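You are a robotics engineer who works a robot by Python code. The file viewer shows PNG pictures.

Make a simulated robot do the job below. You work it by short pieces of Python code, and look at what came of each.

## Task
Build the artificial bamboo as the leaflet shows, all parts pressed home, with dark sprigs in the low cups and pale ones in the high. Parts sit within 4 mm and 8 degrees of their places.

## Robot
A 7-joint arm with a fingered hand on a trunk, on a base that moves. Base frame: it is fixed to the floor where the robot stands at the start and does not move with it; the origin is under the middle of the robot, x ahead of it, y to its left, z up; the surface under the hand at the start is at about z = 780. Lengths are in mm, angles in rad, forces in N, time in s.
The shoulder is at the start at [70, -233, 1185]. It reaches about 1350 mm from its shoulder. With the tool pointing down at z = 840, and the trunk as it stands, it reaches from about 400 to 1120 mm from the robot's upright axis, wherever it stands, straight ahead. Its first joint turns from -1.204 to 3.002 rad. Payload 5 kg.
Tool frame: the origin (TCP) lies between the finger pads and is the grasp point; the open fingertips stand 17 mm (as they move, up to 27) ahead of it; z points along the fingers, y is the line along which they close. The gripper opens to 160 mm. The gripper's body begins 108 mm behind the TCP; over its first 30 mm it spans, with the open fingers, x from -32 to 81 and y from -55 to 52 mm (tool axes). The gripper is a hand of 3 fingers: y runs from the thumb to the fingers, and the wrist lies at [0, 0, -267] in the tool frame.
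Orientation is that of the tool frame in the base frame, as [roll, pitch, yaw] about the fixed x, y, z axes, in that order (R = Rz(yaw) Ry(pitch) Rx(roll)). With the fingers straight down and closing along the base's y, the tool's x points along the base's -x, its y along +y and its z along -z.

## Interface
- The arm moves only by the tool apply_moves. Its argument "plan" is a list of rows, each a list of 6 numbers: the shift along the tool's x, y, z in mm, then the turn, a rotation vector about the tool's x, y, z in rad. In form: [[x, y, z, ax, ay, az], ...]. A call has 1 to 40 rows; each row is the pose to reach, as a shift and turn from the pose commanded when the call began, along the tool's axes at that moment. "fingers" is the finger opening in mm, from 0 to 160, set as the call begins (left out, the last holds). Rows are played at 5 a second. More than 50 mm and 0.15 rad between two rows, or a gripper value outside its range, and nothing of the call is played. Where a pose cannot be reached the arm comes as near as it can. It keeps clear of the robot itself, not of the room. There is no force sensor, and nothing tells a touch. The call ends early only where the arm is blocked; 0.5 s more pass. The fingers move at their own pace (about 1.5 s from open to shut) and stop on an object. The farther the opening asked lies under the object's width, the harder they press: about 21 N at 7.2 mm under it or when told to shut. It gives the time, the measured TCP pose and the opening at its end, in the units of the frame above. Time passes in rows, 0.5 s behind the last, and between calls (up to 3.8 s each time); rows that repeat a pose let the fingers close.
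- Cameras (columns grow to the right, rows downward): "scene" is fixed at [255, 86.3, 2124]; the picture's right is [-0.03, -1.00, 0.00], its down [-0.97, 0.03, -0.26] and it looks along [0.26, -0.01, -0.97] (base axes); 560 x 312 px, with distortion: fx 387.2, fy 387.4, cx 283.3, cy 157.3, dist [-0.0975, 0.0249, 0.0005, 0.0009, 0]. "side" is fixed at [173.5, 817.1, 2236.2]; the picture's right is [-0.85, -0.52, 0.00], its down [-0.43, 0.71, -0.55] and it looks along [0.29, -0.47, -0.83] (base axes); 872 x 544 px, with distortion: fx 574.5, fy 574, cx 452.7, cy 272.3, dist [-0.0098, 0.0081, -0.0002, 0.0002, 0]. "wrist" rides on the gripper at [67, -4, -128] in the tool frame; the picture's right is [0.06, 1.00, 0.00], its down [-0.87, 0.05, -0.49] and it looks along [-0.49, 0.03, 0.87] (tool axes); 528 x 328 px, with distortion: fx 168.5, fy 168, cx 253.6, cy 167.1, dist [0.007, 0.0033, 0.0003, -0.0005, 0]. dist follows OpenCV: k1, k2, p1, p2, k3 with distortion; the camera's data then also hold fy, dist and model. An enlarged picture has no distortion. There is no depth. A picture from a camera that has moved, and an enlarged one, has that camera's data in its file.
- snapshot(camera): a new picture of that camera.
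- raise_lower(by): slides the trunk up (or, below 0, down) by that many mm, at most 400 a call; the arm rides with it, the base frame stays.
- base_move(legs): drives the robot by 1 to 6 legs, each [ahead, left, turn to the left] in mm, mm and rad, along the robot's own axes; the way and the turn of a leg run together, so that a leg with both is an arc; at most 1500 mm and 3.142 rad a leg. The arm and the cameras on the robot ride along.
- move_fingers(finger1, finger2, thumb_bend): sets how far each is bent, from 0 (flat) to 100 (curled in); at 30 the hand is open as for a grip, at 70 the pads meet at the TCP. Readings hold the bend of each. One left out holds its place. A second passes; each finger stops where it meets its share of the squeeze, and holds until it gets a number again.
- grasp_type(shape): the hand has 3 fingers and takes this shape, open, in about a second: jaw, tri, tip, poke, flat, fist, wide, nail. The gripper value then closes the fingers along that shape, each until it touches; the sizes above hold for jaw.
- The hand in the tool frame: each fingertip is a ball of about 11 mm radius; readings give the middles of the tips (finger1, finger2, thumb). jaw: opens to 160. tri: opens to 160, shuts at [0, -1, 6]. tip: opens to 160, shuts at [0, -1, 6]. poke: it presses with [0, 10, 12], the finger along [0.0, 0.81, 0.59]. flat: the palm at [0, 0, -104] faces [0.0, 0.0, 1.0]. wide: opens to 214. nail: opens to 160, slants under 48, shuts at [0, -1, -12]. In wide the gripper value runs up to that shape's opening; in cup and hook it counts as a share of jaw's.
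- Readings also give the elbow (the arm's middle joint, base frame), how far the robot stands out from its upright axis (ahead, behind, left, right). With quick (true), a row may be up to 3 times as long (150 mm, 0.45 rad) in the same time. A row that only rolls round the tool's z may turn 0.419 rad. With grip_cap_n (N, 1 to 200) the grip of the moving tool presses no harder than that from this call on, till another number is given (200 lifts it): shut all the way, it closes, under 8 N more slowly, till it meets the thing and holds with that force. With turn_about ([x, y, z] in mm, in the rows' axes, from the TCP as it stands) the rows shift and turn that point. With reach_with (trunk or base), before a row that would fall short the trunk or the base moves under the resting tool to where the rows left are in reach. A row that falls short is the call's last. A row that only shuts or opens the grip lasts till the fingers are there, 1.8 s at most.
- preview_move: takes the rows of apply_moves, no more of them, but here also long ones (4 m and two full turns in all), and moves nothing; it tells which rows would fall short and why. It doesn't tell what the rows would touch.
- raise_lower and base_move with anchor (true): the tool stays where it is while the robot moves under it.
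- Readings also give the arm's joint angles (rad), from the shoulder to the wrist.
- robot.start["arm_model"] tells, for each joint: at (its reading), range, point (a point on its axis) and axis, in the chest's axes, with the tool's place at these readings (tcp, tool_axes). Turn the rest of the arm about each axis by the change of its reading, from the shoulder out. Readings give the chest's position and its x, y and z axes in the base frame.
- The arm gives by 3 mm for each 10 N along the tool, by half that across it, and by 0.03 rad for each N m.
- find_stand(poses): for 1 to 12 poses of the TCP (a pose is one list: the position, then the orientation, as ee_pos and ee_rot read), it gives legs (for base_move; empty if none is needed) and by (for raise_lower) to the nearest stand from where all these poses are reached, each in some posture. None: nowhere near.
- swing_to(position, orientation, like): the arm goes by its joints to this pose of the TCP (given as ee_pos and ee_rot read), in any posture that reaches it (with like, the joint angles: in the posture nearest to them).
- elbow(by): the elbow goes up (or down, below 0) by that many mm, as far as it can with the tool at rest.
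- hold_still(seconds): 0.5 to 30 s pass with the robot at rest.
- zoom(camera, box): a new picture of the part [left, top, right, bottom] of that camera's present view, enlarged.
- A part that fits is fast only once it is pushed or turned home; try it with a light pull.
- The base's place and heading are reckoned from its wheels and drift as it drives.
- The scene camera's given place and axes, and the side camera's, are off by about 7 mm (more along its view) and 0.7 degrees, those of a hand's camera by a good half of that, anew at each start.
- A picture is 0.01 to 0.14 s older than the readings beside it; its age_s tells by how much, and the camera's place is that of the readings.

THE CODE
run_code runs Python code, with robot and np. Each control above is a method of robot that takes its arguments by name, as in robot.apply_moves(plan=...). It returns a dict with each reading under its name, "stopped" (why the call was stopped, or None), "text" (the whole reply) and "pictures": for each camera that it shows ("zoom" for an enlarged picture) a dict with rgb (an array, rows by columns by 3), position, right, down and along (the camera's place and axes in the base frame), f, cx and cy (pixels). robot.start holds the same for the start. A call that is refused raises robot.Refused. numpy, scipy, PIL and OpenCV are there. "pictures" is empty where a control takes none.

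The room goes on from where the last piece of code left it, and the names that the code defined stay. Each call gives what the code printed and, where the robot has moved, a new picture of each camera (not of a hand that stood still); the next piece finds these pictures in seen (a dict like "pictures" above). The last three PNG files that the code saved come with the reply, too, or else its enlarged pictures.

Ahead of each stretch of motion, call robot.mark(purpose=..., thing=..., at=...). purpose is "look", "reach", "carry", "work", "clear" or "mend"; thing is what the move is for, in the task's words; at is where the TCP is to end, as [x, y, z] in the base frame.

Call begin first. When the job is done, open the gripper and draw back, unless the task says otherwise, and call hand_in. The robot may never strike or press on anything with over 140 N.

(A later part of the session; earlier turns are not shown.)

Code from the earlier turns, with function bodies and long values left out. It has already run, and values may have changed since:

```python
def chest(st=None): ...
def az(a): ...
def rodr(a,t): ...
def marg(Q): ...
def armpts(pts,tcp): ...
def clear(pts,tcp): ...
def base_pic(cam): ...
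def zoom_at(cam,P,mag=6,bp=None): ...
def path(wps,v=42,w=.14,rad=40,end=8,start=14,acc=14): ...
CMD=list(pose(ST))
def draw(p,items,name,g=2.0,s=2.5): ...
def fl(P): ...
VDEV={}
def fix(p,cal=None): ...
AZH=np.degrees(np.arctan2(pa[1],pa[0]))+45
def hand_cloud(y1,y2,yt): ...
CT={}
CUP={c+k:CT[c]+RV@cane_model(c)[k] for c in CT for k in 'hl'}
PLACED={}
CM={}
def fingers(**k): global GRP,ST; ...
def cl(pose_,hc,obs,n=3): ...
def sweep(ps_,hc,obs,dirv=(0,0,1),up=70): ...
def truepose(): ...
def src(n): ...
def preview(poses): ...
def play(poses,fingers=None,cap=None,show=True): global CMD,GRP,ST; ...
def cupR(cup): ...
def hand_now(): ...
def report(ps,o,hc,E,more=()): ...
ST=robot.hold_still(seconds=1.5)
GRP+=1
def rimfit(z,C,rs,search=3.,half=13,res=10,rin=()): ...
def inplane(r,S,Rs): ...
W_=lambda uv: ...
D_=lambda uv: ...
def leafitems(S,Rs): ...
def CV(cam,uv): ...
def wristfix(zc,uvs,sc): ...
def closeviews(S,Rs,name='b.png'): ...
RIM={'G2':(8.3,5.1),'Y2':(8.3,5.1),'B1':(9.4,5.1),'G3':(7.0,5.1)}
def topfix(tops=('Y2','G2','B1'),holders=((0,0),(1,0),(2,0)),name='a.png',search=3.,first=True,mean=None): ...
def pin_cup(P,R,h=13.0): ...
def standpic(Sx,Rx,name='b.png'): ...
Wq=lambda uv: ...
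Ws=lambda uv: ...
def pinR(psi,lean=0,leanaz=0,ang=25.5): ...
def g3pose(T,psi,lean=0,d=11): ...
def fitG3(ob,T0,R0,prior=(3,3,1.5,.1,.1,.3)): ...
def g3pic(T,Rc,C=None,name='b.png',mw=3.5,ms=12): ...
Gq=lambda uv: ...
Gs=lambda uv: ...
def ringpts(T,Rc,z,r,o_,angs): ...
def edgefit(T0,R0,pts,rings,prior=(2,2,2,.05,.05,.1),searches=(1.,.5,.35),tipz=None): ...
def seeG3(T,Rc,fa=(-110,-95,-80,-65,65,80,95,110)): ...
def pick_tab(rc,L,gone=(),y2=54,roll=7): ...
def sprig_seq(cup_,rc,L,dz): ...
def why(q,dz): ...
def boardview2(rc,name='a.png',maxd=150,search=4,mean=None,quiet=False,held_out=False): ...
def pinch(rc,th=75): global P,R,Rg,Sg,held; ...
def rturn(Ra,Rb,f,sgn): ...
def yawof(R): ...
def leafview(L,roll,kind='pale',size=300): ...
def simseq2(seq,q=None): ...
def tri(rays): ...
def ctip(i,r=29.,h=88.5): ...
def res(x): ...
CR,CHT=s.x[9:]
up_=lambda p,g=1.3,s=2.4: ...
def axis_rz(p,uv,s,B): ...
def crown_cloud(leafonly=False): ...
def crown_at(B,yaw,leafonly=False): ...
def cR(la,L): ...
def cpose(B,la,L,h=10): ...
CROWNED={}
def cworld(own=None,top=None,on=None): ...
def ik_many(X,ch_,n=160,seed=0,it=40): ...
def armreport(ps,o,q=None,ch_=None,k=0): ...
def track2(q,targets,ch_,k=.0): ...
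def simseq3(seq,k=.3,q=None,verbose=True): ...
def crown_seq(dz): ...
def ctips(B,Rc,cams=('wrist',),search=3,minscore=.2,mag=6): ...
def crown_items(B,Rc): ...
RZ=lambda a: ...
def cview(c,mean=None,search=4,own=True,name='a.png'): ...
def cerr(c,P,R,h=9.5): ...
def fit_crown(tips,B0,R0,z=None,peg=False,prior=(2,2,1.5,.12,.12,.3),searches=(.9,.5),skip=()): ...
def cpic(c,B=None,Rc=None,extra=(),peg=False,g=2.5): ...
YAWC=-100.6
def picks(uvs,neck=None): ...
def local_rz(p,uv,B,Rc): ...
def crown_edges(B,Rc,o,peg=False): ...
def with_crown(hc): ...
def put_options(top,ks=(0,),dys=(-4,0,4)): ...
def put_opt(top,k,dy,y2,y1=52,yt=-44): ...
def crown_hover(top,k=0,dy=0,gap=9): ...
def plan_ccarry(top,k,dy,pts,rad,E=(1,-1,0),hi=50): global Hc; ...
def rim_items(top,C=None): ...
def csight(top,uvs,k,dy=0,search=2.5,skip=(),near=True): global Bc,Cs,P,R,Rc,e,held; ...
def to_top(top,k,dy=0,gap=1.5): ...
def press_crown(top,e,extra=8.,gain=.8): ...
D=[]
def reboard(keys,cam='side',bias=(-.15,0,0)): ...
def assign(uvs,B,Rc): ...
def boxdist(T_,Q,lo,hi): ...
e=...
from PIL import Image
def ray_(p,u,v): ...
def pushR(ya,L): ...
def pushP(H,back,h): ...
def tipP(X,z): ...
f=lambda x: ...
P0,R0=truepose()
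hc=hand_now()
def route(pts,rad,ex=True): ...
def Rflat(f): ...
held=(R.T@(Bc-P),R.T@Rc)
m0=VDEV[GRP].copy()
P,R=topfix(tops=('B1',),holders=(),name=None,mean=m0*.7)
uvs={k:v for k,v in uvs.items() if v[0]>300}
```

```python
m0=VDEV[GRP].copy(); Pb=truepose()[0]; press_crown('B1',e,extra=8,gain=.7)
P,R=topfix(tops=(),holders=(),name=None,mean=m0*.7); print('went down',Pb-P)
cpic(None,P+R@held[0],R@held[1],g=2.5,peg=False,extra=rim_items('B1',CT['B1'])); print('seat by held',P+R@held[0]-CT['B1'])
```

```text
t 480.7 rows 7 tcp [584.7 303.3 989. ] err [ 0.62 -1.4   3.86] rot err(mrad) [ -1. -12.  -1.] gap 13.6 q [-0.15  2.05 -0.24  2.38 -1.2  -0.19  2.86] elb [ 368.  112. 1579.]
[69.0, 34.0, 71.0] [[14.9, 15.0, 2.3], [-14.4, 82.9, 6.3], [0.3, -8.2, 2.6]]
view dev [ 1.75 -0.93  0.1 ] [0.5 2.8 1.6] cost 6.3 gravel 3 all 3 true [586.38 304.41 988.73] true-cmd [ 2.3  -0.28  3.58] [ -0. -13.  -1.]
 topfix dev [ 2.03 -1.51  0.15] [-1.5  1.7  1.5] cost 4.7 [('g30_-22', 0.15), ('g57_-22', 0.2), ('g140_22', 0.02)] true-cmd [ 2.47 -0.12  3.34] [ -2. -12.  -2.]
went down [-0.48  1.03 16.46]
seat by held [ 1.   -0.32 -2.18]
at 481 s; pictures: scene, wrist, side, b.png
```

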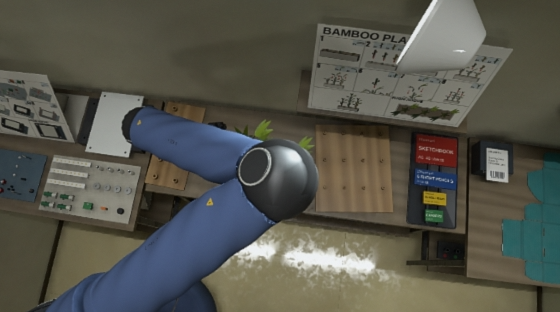

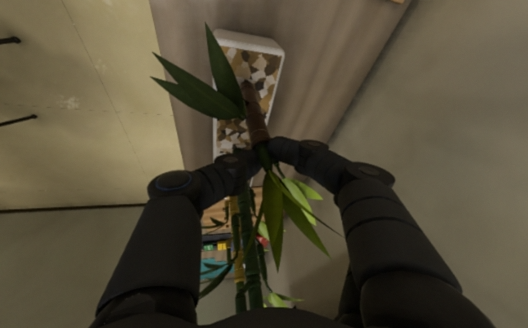

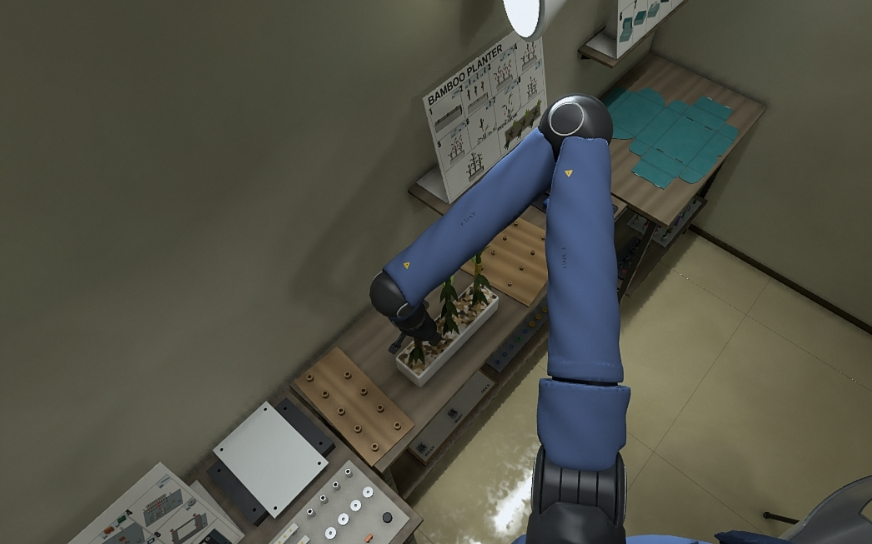

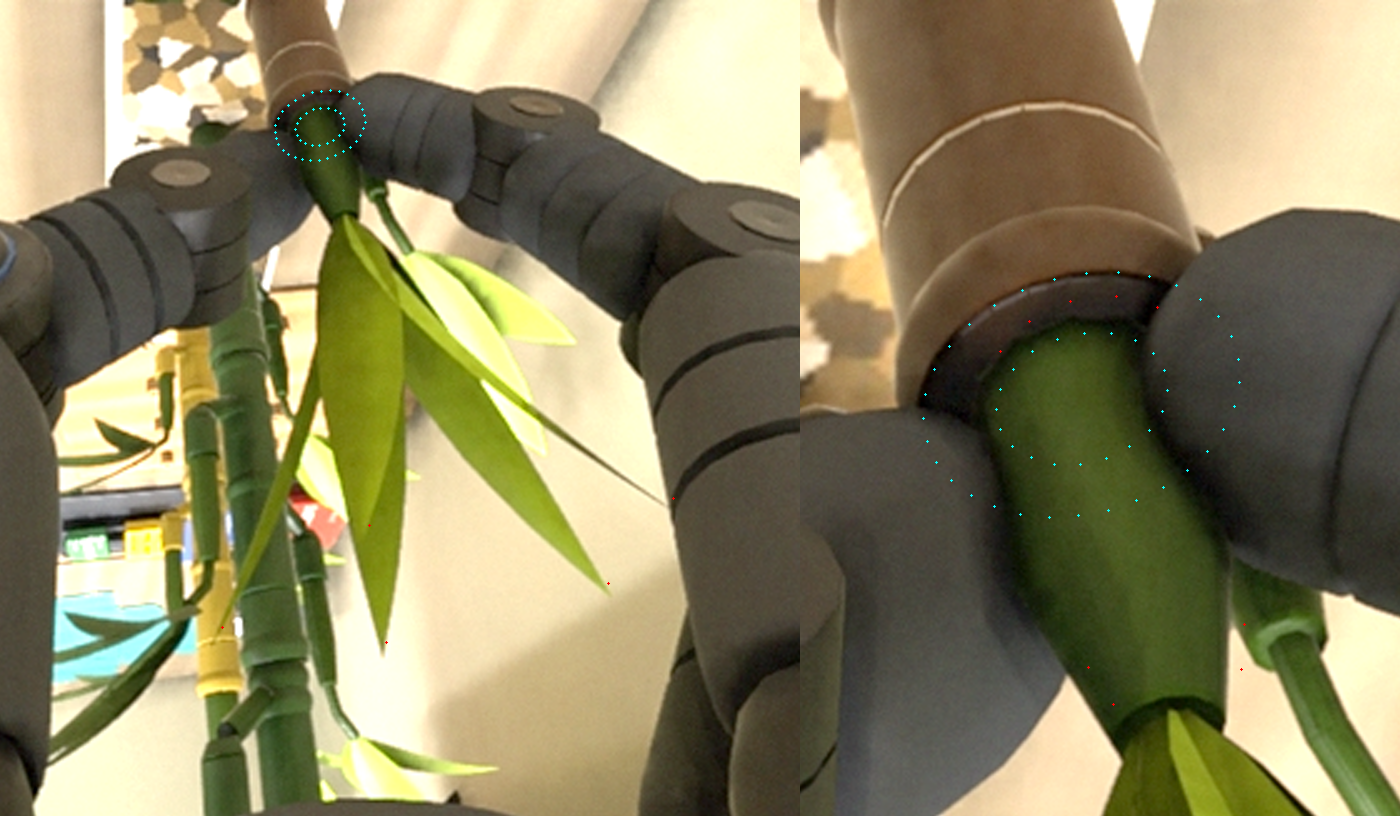

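```python
Bs=CT['B1']+[0.3,0,0]; Rs=RZ(YAWC-72)
uvs=assign([(384,657),(612,596),(368,537)],Bs,Rs)
Bc,Rc=fit_crown(picks(uvs),Bs,Rs,cpic.z,skip=(0,8)); print('seat - top',Bc-CT['B1'],'yaw off',round((yawof(Rc)-YAWC+36)%72-36,1))
oo={k:v for k,v in cworld().items() if k!='B1'}; oo['own']=crown_at(CT['B1'],YAWC,True)
for y1,yt in ((50,-44),(54,-44),(48,-42)):
    print(y1,yt,sweep((P-[0,0,5.5],R),hand_cloud(y1,83,yt),oo,up=119))
if abs(Bc[2]-CT['B1'][2])<1.2:
    robot.mark(purpose='clear',thing='crown',at=fl(P+[0,0,120]))
    m0=VDEV[GRP].copy(); fingers(finger1=49,thumb_bend=53)
    P,R=topfix(tops=(),holders=(),name=None,mean=m0*.7); cpic(None,Bc,Rc,g=2.5,extra=rim_items('B1',CT['B1']))
```

```text
tips [0.13, 0.05, 0.03] edges [-0.   -0.16 -0.11 -0.04 -0.12  0.1  -0.06  0.02  0.  ] seat [590.88 311.07 976.79] tilt [-0.08  0.99] yaw -173.2 peg sd [0.17 0.22 0.15]
seat - top [-0.24 -0.31 -0.38] yaw off -0.6
50 -44 [('own', 5.1, 'f1'), ('G2l', 11.7, 'tht'), ('G1l', 12.9, 'tht')]
54 -44 [('own', 5.7, 'f1'), ('G2l', 11.7, 'tht'), ('G1l', 12.9, 'tht')]
48 -42 [('own', 4.7, 'tht'), ('G2l', 12.3, 'tht'), ('G1l', 13.6, 'tht')]
bend [50.0, 34.0, 53.0] tips [[14.8, 50.0, 4.6], [-14.4, 82.9, 6.3], [-0.3, -46.4, 4.5]] gap 81.9
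view dev [1.54 0.09 0.09] [5.  6.2 1. ] cost 9.3 gravel 3 all 3 true [585.3  302.84 983.46] true-cmd [ 1.23 -1.86 -1.68] [ 5. -4.  4.]
 topfix dev [ 1.85 -0.15  0.22] [4.3 5.3 0.4] cost 8.5 [('g-57_-22', 0.12), ('g30_-22', 0.32), ('g140_22', 0.06)] true-cmd [ 1.42 -1.85 -1.86] [ 5. -3.  3.]
at 482 s; pictures: scene, wrist, side, b.png
```

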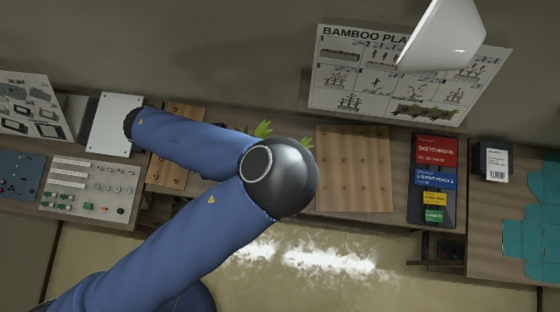

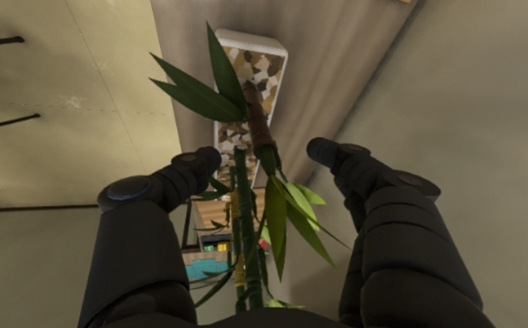

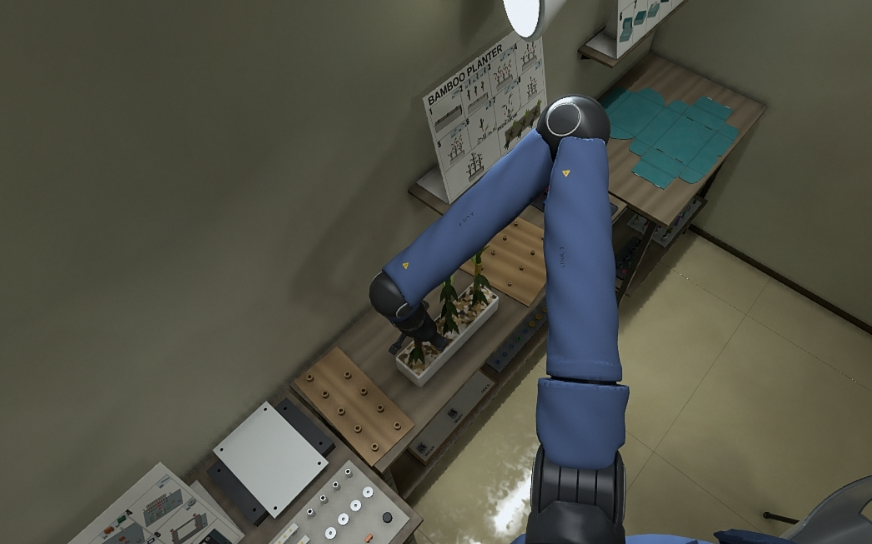

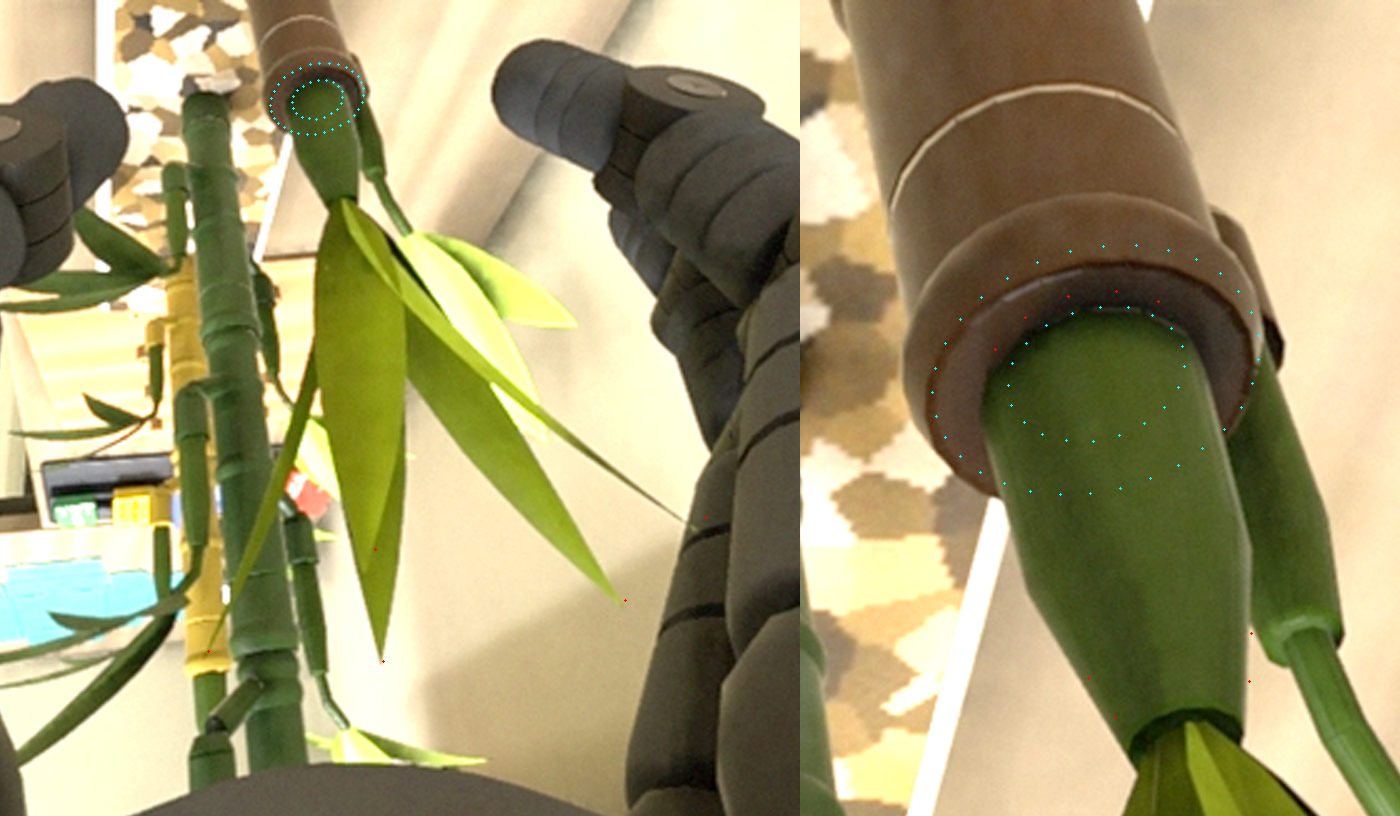

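```python
P,R=topfix(tops=('B1',),holders=(),name=None,mean=m0*.7,first=False)
cpic(None,Bc,Rc,g=2.5,extra=rim_items('B1',CT['B1']))
```

```text
topfix dev [ 1.42 -1.06  0.11] [-1.   1.2  1. ] cost 0.0 [] true-cmd [ 0.42 -1.7  -2.03] [-0. -0. -1.]
at 482 s; pictures: b.png
```

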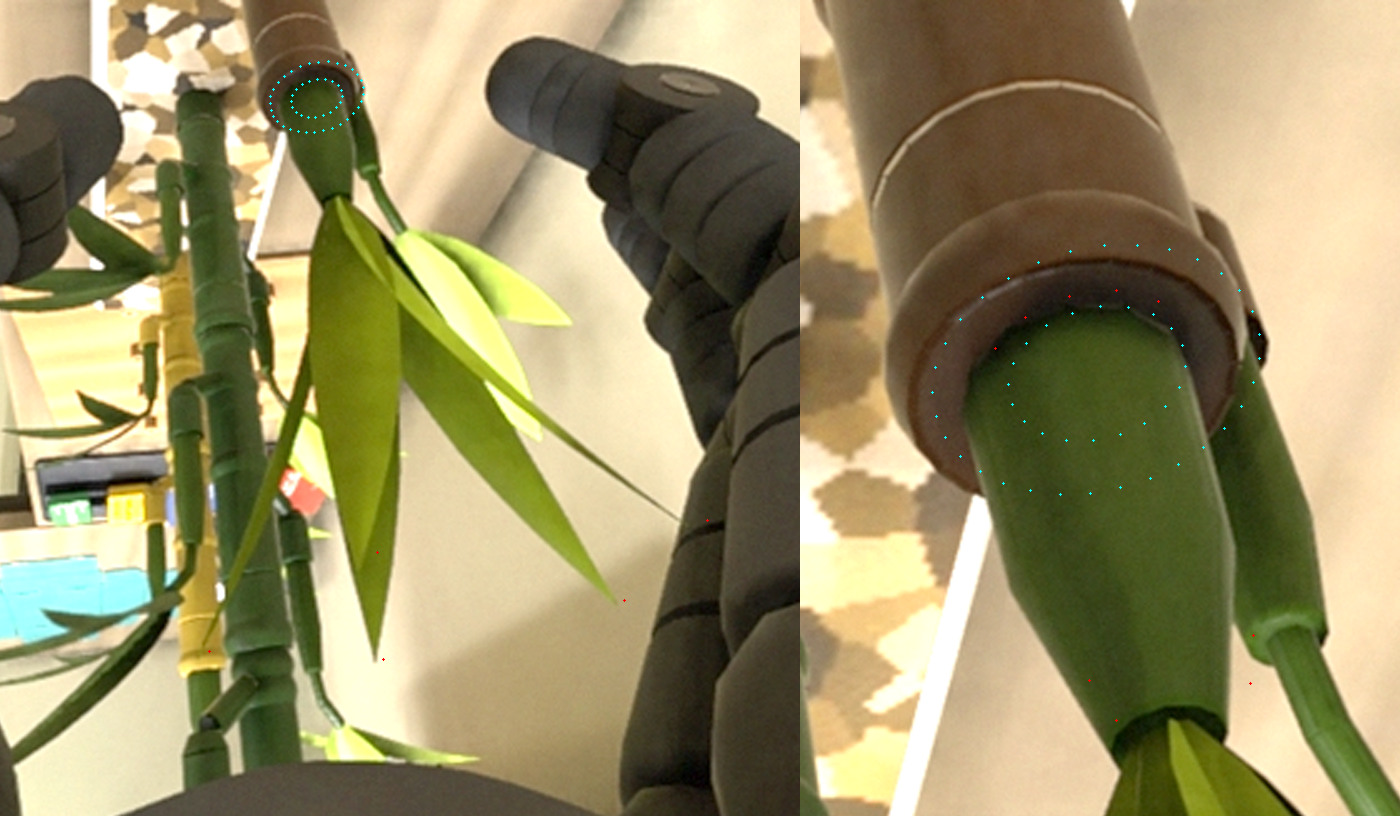

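```python
uvs=assign([(375,661),(618,604),(359,573),(692,530),(201,652)],Bc,Rc); uvs={k:v for k,v in uvs.items() if 300<v[0]<650}
Bc2,Rc2=fit_crown(picks(uvs),Bc+[-1,-.5,0],Rc,cpic.z); print('seat - top',Bc2-CT['B1'],'yaw off',round((yawof(Rc2)-YAWC+36)%72-36,1))
p=zoom_at('wrist',CT['B1'],6); Q,v=rimfit(p,CT['B1'],RIM['B1'][0]+np.arange(-.3,.31,.15),3,half=14,res=8,rin=np.array([6.1,6.2])); print('rim',Q-CT['B1'],rimfit.last)
cpic(None,Bc2,Rc2,g=2.5,extra=rim_items('B1',Bc2))
CROWNED.add('B1'); D=Bc2-CT['B1']; P0=P-D; R0=R; hc=hand_now()
oo={k:v for k,v in cworld(top='B1').items() if k!='B1'}
for dx,dy in [(0,0),(0,4),(3,3),(-3,3),(0,8),(4,0),(-4,0)]:
    r={}
    for s in np.arange(0,121,4):
        for a,d,t in cl((P0+[dx*min(s/40,1),dy*min(s/40,1),s],R0),hc,oo,5):
            if (a not in r or d<r[a][0]) and s>=8: r[a]=(d,t,int(s))
    print(dx,dy,sorted(r.items(),key=lambda x:x[1][0])[:4])
print(cl((P0,R0),hc,oo))
```

```text
tips [0.12, 0.04, 0.02] edges [ 0.38  0.21  0.46  0.13  0.11 -0.05 -0.3   0.02  0.36] seat [589.28 314.41 977.65] tilt [-0.16 -0.56] yaw -172.5 peg sd [0.19 0.22 0.14]
seat - top [-1.85  3.04  0.49] yaw off 0.1
rim [-1.4 -0.7  0. ] (0.64, 0.37, 9.55, 6.2)
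Traceback (most recent call last):
  File "code468", line 5, in <module>
    CROWNED.add('B1'); D=Bc2-CT['B1']; P0=P-D; R0=R; hc=hand_now()
    ^^^^^^^^^^^
AttributeError: 'dict' object has no attribute 'add'
at 482 s; pictures: b.png
```

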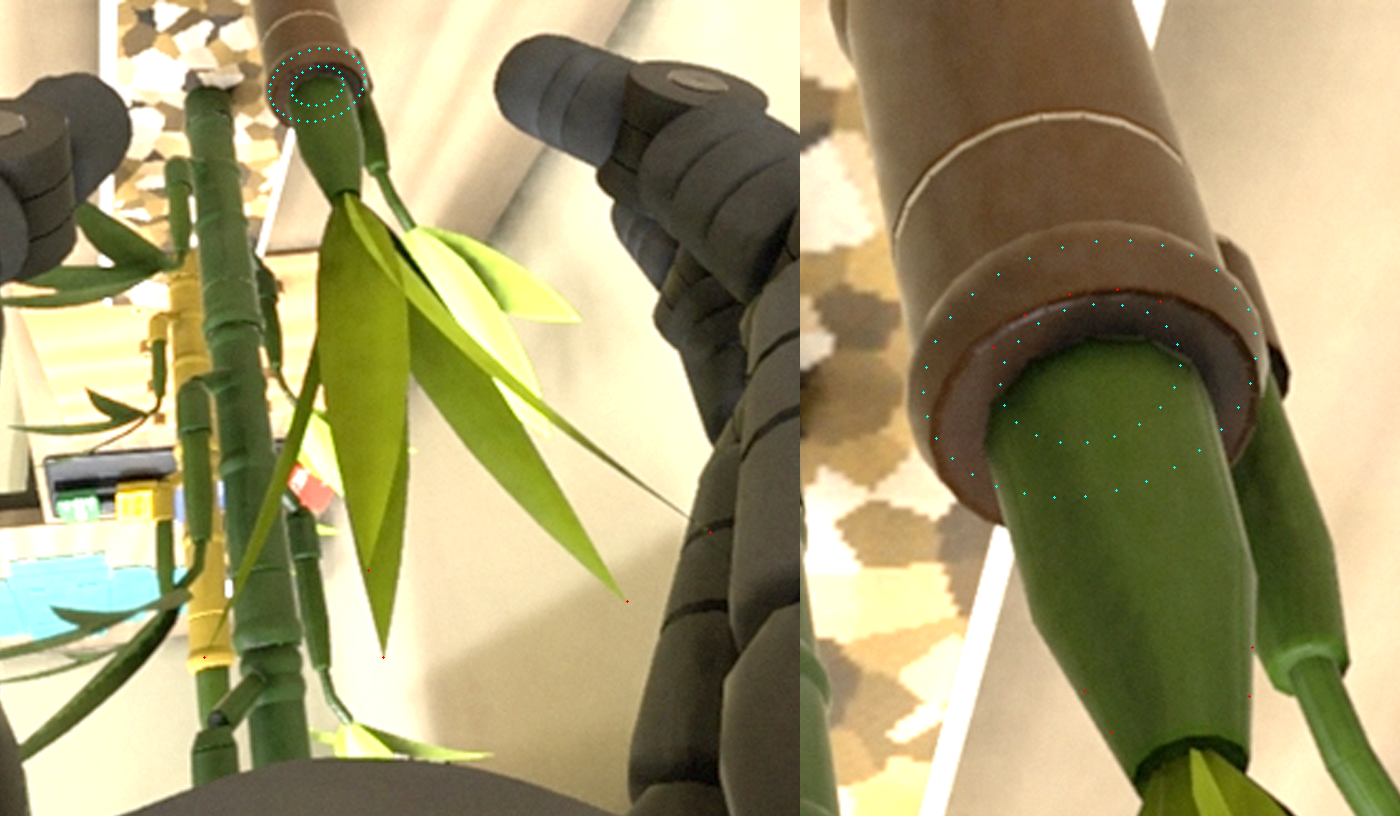

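```python
cpic(None,Q,RZ(YAWC-72),g=2.5,extra=rim_items('B1',Q)); print(CROWNED)
```

```text
{'G3': 1, 'Y2': 1}
at 482 s; pictures: b.png
```

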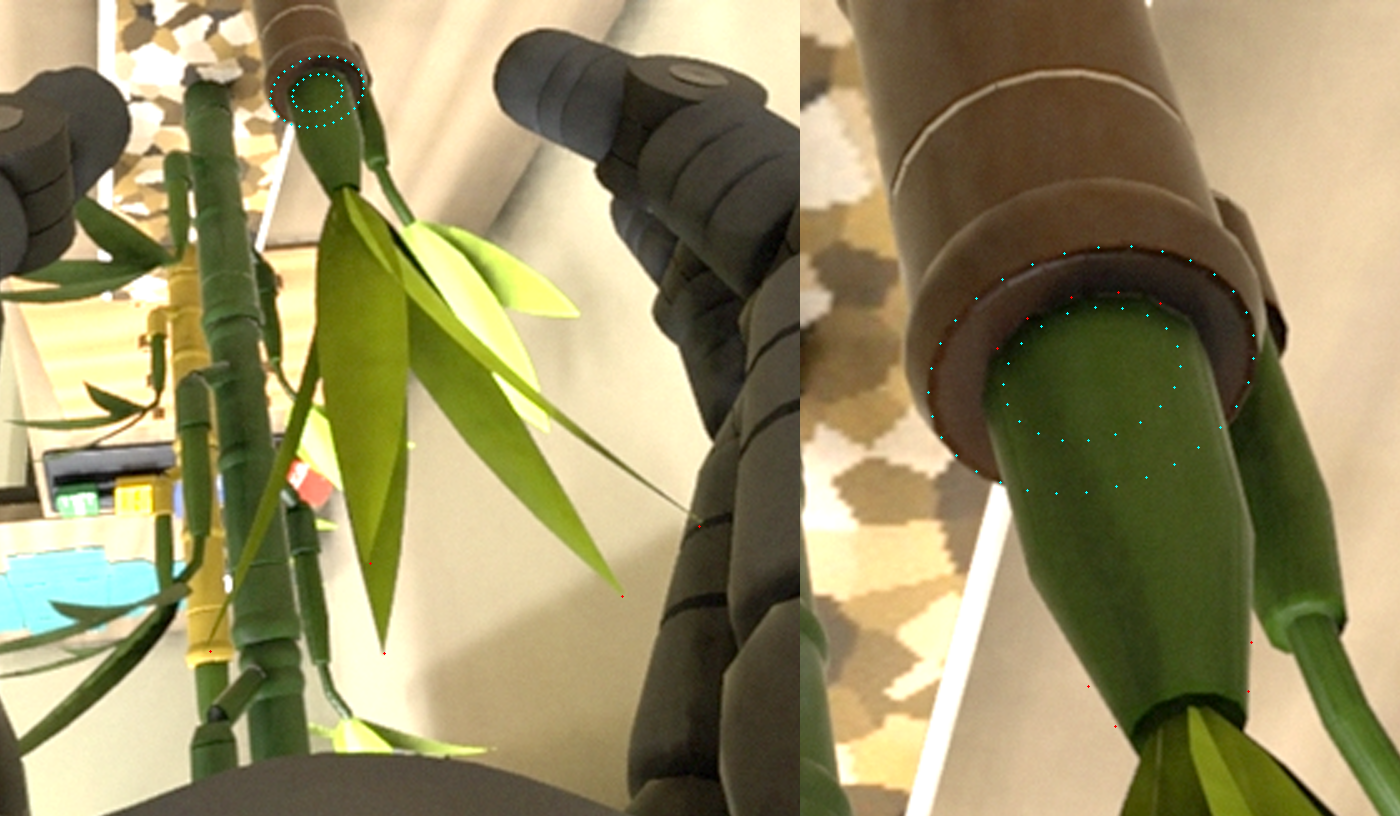

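```python
CROWNED['B1']=1; D=Q-CT['B1']; P0=P-D; R0=R; hc=hand_now()
oo={k:v for k,v in cworld(top='B1').items() if k!='B1'}
for dx,dy in [(0,0),(0,4),(3,3),(-3,3),(0,8),(4,0),(-4,0),(0,-3)]:
    r={}
    for s in np.arange(0,121,4):
        for a,d,t in cl((P0+[dx*min(s/40,1),dy*min(s/40,1),s],R0),hc,oo,5):
            if (a not in r or d<r[a][0]) and s>=8: r[a]=(d,t,int(s))
    print(dx,dy,sorted(r.items(),key=lambda x:x[1][0])[:4])
print(cl((P0,R0),hc,oo)); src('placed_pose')
```

```text
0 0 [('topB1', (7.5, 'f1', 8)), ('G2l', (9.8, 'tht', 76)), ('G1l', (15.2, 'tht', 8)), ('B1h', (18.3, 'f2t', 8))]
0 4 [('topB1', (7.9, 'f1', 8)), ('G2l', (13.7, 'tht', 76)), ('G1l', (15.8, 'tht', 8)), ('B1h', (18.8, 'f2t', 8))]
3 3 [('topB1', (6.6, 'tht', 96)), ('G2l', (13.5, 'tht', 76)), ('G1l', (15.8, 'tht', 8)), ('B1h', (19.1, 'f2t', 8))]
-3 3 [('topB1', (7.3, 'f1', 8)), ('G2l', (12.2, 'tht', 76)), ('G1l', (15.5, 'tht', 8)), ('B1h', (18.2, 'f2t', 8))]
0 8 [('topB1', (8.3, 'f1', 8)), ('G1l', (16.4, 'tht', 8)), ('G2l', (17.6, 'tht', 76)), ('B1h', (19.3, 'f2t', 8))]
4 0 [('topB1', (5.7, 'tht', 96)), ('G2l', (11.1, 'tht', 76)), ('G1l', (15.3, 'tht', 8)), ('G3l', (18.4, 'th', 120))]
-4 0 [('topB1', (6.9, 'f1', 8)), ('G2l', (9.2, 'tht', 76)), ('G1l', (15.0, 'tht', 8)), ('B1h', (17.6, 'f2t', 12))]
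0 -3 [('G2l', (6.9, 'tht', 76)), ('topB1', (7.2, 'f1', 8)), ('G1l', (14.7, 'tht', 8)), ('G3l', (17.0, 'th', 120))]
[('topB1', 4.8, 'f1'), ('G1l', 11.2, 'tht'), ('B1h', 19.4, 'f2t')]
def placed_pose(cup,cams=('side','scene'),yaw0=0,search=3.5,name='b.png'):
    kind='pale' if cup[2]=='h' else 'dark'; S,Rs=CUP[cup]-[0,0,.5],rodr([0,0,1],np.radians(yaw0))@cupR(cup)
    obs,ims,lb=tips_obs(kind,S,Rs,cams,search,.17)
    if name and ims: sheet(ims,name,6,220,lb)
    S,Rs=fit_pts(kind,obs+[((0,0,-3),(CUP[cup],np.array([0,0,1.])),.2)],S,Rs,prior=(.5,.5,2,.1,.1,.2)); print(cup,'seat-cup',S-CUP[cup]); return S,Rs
at 482 s; pictures: none, as the robot has not moved
```

```python
E=P0-CMD[0]; C0_=CMD[0].copy(); Rk=CMD[1].copy()
ps=path([(C0_+[0,7,40],Rk),(C0_+[0,9,118],Rk),(C0_+[22,60,150],Rk)],v=32,rad=[15,16],start=8,acc=10)
report(ps,oo,hc,E); armreport(ps,oo)
for P_,R_1 in ps: print((P_-C0_).round(),cl((P_+E,R_1),hc,oo,2))
```

```text
9 rows [('topB1', (5.7, 'f1', 0)), ('G1l', (12.9, 'tht', 0)), ('G2l', (17.5, 'tht', 3)), ('B1h', (19.1, 'f2t', 0)), ('G3l', (31.1, 'th', 4))]
('arm clearance', 139, 0, 'q end', array([-0.1 ,  2.25, -0.02,  2.37, -1.24,  0.15,  2.91]), 'marg', 0.1)
every row is in reach
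arm to things [('G3l', (100, 0)), ('topG3', (117, 0)), ('topB1', (140, 0))]
[0. 2. 9.] [('topB1', 8.8, 'f1'), ('G1l', 17.0, 'tht')]
[ 0.  5. 27.] [('topB1', 19.5, 'f1'), ('B1h', 26.5, 'f2t')]
[ 0.  7. 56.] [('topB1', 19.4, 'f1t'), ('G2l', 21.8, 'th')]
[ 0.  8. 87.] [('topB1', 11.5, 'tht'), ('G2l', 19.0, 'tht')]
[  1.  12. 116.] [('topB1', 19.5, 'tht'), ('G3l', 31.1, 'th')]
[  9.  30. 131.] [('topB1', 34.9, 'tht'), ('G3l', 43.1, 'th')]
[ 15.  45. 140.] [('topB1', 40.8, 'tht'), ('G3l', 57.9, 'th')]
[ 20.  55. 147.] [('topB1', 47.9, 'tht'), ('G3l', 68.8, 'tht')]
[ 22.  60. 150.] [('topB1', 52.2, 'tht'), ('G3l', 74.0, 'tht')]
at 482 s; pictures: scene, wrist, side
```

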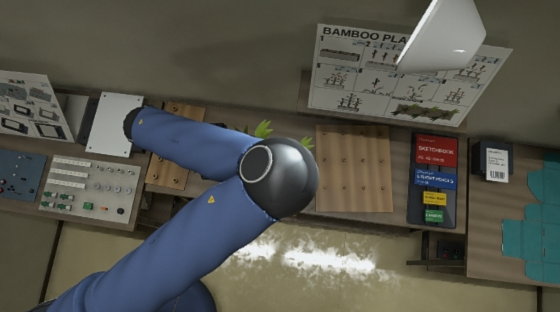

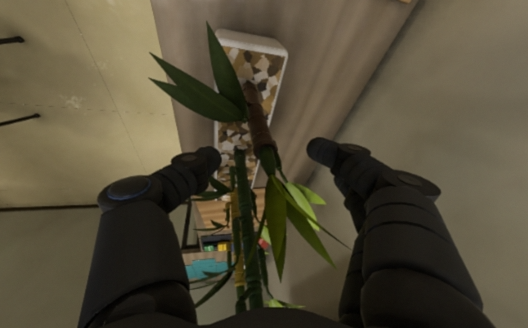

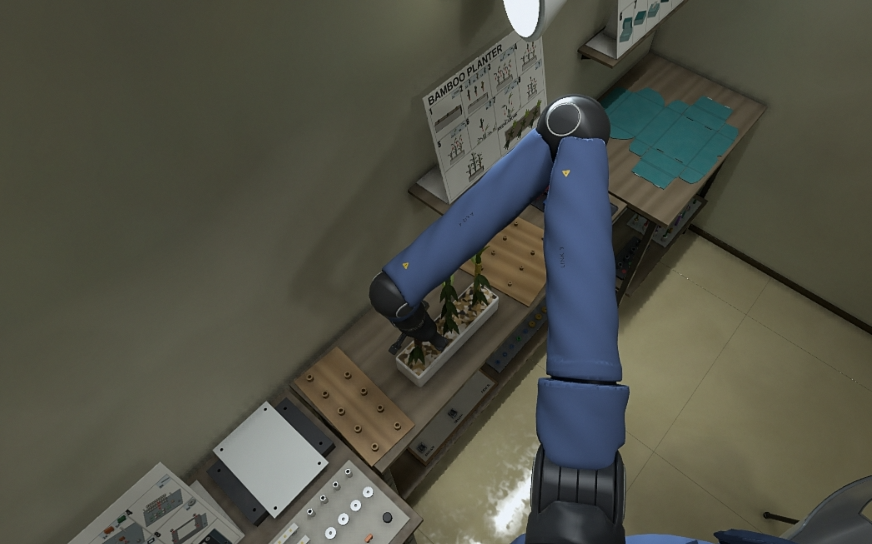

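```python
ps=path([(C0_+[0,7,40],Rk),(C0_+[0,9,118],Rk),(C0_+[18,45,145],rodr([0,0,1],.1)@Rk)],v=32,rad=[15,14],start=8,acc=10)
report(ps,oo,hc,E)
robot.mark(purpose='clear',thing='crown',at=fl(ps[-1][0]))
play(ps)
```

```text
9 rows [('topB1', (5.6, 'f1', 0)), ('G1l', (12.8, 'tht', 0)), ('G2l', (17.6, 'tht', 3)), ('B1h', (19.1, 'f2t', 0)), ('G3l', (31.6, 'th', 5))]
('arm clearance', 139, 0, 'q end', array([-0.03,  2.22, -0.09,  2.39, -1.24,  0.1 ,  2.78]), 'marg', 0.12)
every row is in reach
t 484.2 rows 9 tcp [ 600.5  350.1 1128. ] err [-1.58  0.4  -2.14] rot err(mrad) [-2. -3. -3.] gap 84.7 q [-0.02  2.23 -0.09  2.4  -1.23  0.1   2.8 ] elb [ 320.  157. 1676.]
at 484 s; pictures: scene, wrist, side
```

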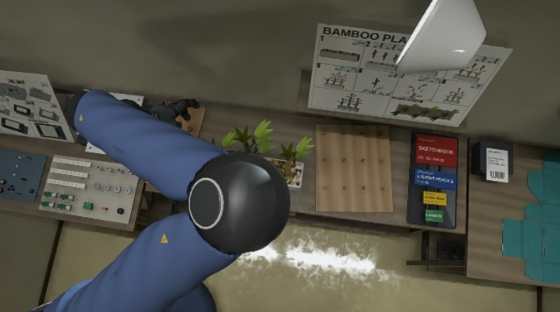

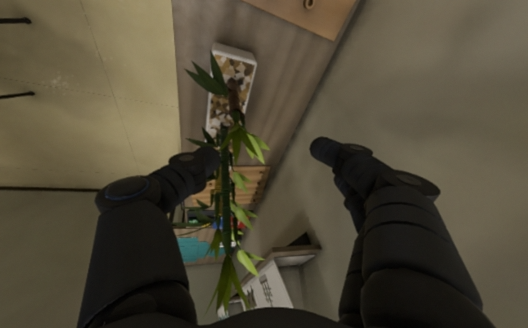

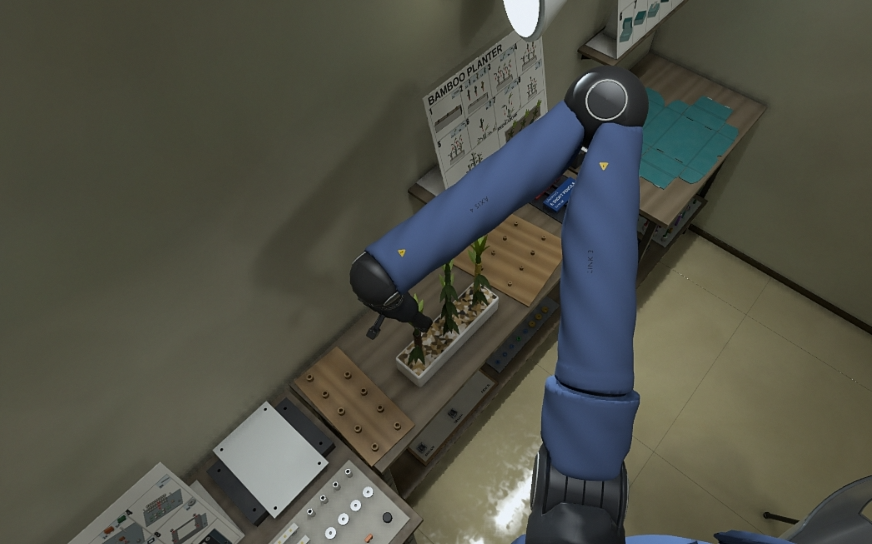

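```python
KP=[CT[k]+[0,0,h] for k in ('G3','Y2','B1') for h in (0,88)]+[CUP[k] for k in PLACED]+[CUP[k]+(az(AZH if k[2]=='h' else AZH+180)*60+[0,0,50]) for k in PLACED]
KP=np.array(KP); cams={c:np.array(fix(base_pic(c))['position']) for c in ('side','scene')}
def hidden(x,PR):
    Xa,r=armpts(x[1][None],x[3][None]); Xa=Xa[0]; hcO=hand_cloud(91,91,-92); Xa=np.vstack([Xa,PR[0]+hcO[0]@PR[1].T]); r=np.r_[r,hcO[1]]; out=[]
    for c,o_ in cams.items():
        d=KP-o_; d/=np.linalg.norm(d,axis=1)[:,None]; V=Xa-o_; D=np.linalg.norm(np.cross(d[:,None],V[None]),axis=2)-r[None]; out.append(int((D.min(1)<0).sum()))
    return out
o=cworld(); print(len(KP))
for Pf in [(660,480,1200),(660,560,1200),(680,620,1250),(640,520,1330),(620,600,1350),(700,520,1350),(620,680,1300)]:
  for ya,L,la in [(50,10,-20),(70,0,0)]:
    Rf=rodr(az(la+90),np.radians(L))@pushR(ya,0); ps=path([(np.array(Pf,float),Rf)],v=46,start=10,end=8,acc=12); tr=track2(ST['joint angles'],ps,chest(ST),.3)
    print(Pf,ya,L,len(ps),'hidden',hidden(tr[-1],ps[-1]),'marg',round(min(float(marg(x[0])) for x in tr),2),'clear',round(min(float(clear(x[1][None],x[3])[0]) for x in tr)),cl(ps[-1],hand_cloud(91,91,-92),o,1))
```

```text
30
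(660, 480, 1200) 50 10 12 hidden [0, 14] marg 0.14 clear 108 [('shelf', 126.8, 'f2')]
(660, 480, 1200) 70 0 14 hidden [0, 16] marg 0.13 clear 153 [('topB1', 132.4, 'tht')]
(660, 560, 1200) 50 10 12 hidden [0, 4] marg 0.13 clear 122 [('shelf', 141.1, 'f2')]
(660, 560, 1200) 70 0 14 hidden [0, 6] marg 0.13 clear 168 [('shelf', 177.0, 'f2')]
(680, 620, 1250) 50 10 12 hidden [6, 0] marg 0.13 clear 113 [('shelf', 132.1, 'f2')]
(680, 620, 1250) 70 0 14 hidden [2, 0] marg 0.13 clear 159 [('shelf', 168.0, 'f2')]
(640, 520, 1330) 50 10 12 hidden [0, 1] marg 0.13 clear 135 [('shelf', 153.6, 'f2')]
(640, 520, 1330) 70 0 14 hidden [0, 1] marg 0.13 clear 180 [('shelf', 189.5, 'f2')]
(620, 600, 1350) 50 10 12 hidden [0, 0] marg 0.11 clear 169 [('shelf', 187.6, 'f2')]
(620, 600, 1350) 70 0 14 hidden [1, 0] marg 0.11 clear 203 [('shelf', 223.5, 'f2')]
(700, 520, 1350) 50 10 12 hidden [0, 0] marg 0.07 clear 76 [('shelf', 94.6, 'f2')]
(700, 520, 1350) 70 0 14 hidden [0, 0] marg 0.1 clear 121 [('shelf', 130.5, 'f2')]
(620, 680, 1300) 50 10 13 hidden [5, 0] marg 0.12 clear 183 [('shelf', 201.9, 'f2')]
(620, 680, 1300) 70 0 14 hidden [2, 0] marg 0.1 clear 202 [('shelf', 237.8, 'f2')]
at 484 s; pictures: none, as the robot has not moved
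```

```python
Rf=rodr(az(-20+90),np.radians(8))@pushR(45,0); Pf=np.array([630,570,1335.])
ps=path([(Pf,Rf)],v=46,start=12,end=8,acc=12); E=np.array([0,0,-2.])
report(ps,o,hand_cloud(91,91,-92),E); tr=track2(ST['joint angles'],ps,chest(ST),.3); print(hidden(tr[-1],ps[-1]),cl((CMD[0]+E,CMD[1]),hand_cloud(91,91,-92),o))
assert preview(ps).startswith('every row') and cl((CMD[0]+E,CMD[1]),hand_cloud(91,91,-92),o)[0][1]>15
robot.mark(purpose='clear',thing='artificial bamboo',at=fl(Pf))
play(ps,fingers=160)
```

```text
11 rows [('G3l', (57.5, 'tht', 0)), ('topB1', (67.6, 'tht', 0)), ('G2l', (67.9, 'tht', 0)), ('shelf', (143.2, 'f2', 3)), ('topG3', (215.0, 'th', 5)), ('board', (479.6, 'f2t', 6))]
('arm clearance', 162, 10, 'q end', array([-0.14,  2.46,  0.3 ,  2.05, -1.12,  0.92,  2.03]), 'marg', 0.11)
every row is in reach
[0, 0] [('G3l', 56.3, 'tht'), ('G2l', 64.4, 'tht'), ('topB1', 64.8, 'tht')]
t 487.4 rows 11 tcp [ 628.5  571.  1333.3] err [-1.5  1.  -1.7] rot err(mrad) [-4. -2. -2.] gap 160.2 q [-0.14  2.43  0.36  2.06 -1.18  0.91  2.04] elb [ 338.  258. 1760.]
at 487 s; pictures: scene, wrist, side
```

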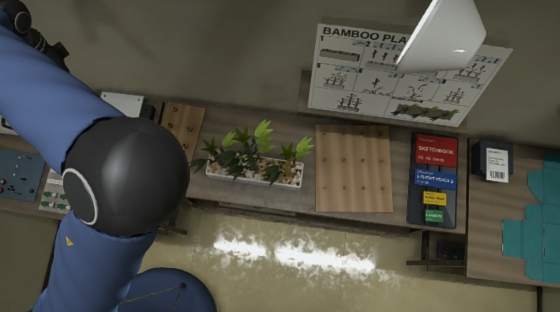

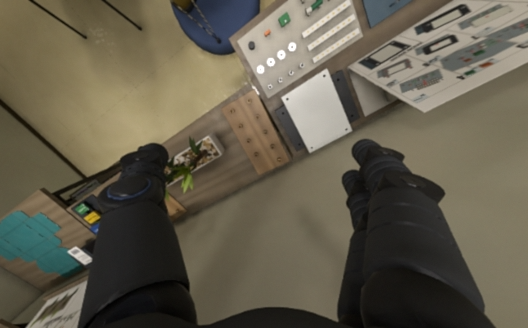

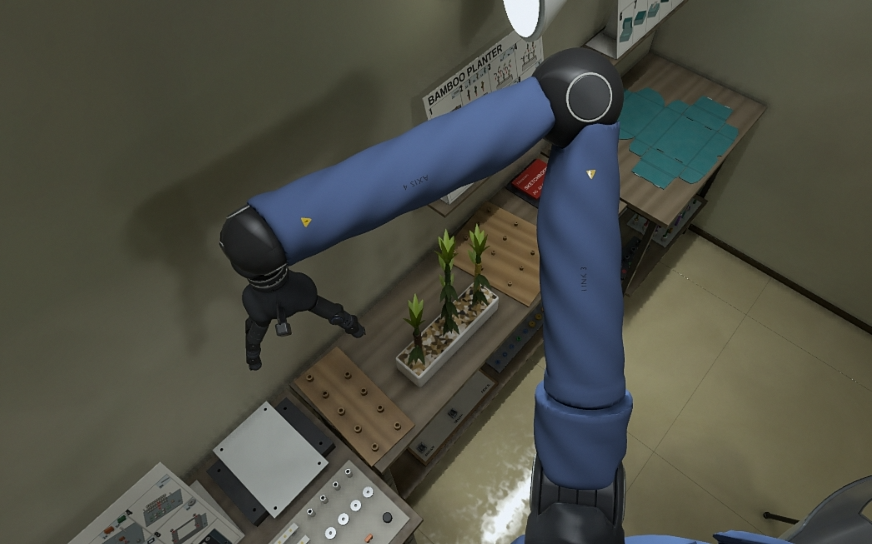

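```python
it=[]
for k in PLACED:
    kind='pale' if k[2]=='h' else 'dark'; it.append((np.array([CUP[k]-[0,0,.5]+cupR(k)@CM[kind][f'tip{i}'] for i in range(3)]),(255,0,0) if kind=='pale' else (0,255,255)))
for k in ('G3','Y2','B1'): it.append((np.array([CT[k]+RZ(YAWC)@ctip(i,CR,CHT) for i in range(5)]),(255,0,255)))
p=zoom_at('scene',np.array([565,195,1040.]),4.2); draw(p,it,'a.png',g=2.2,s=2.6)
p=zoom_at('side',np.array([565,195,1000.]),3.0); a=draw(p,it,None,g=2.2,s=2.4); Image.fromarray(a[:,550:1550]).save('b.png')
p=robot.zoom(camera='scene',box=[300,15,520,135])['pictures']['zoom']; Image.fromarray(p['rgb']).resize((1400,780),Image.LANCZOS).save('c.png')
print(PLACED)
```

```text
{'G1h': 1, 'Y1l': 1, 'B1h': 1, 'B1l': 1, 'G1l': 1, 'Y1h': 1, 'Y2l': 1, 'G2h': 1, 'G2l': 1, 'Y2h': 1, 'G3l': 1, 'G3h': 1}
at 487 s; pictures: a.png, b.png, c.png
```

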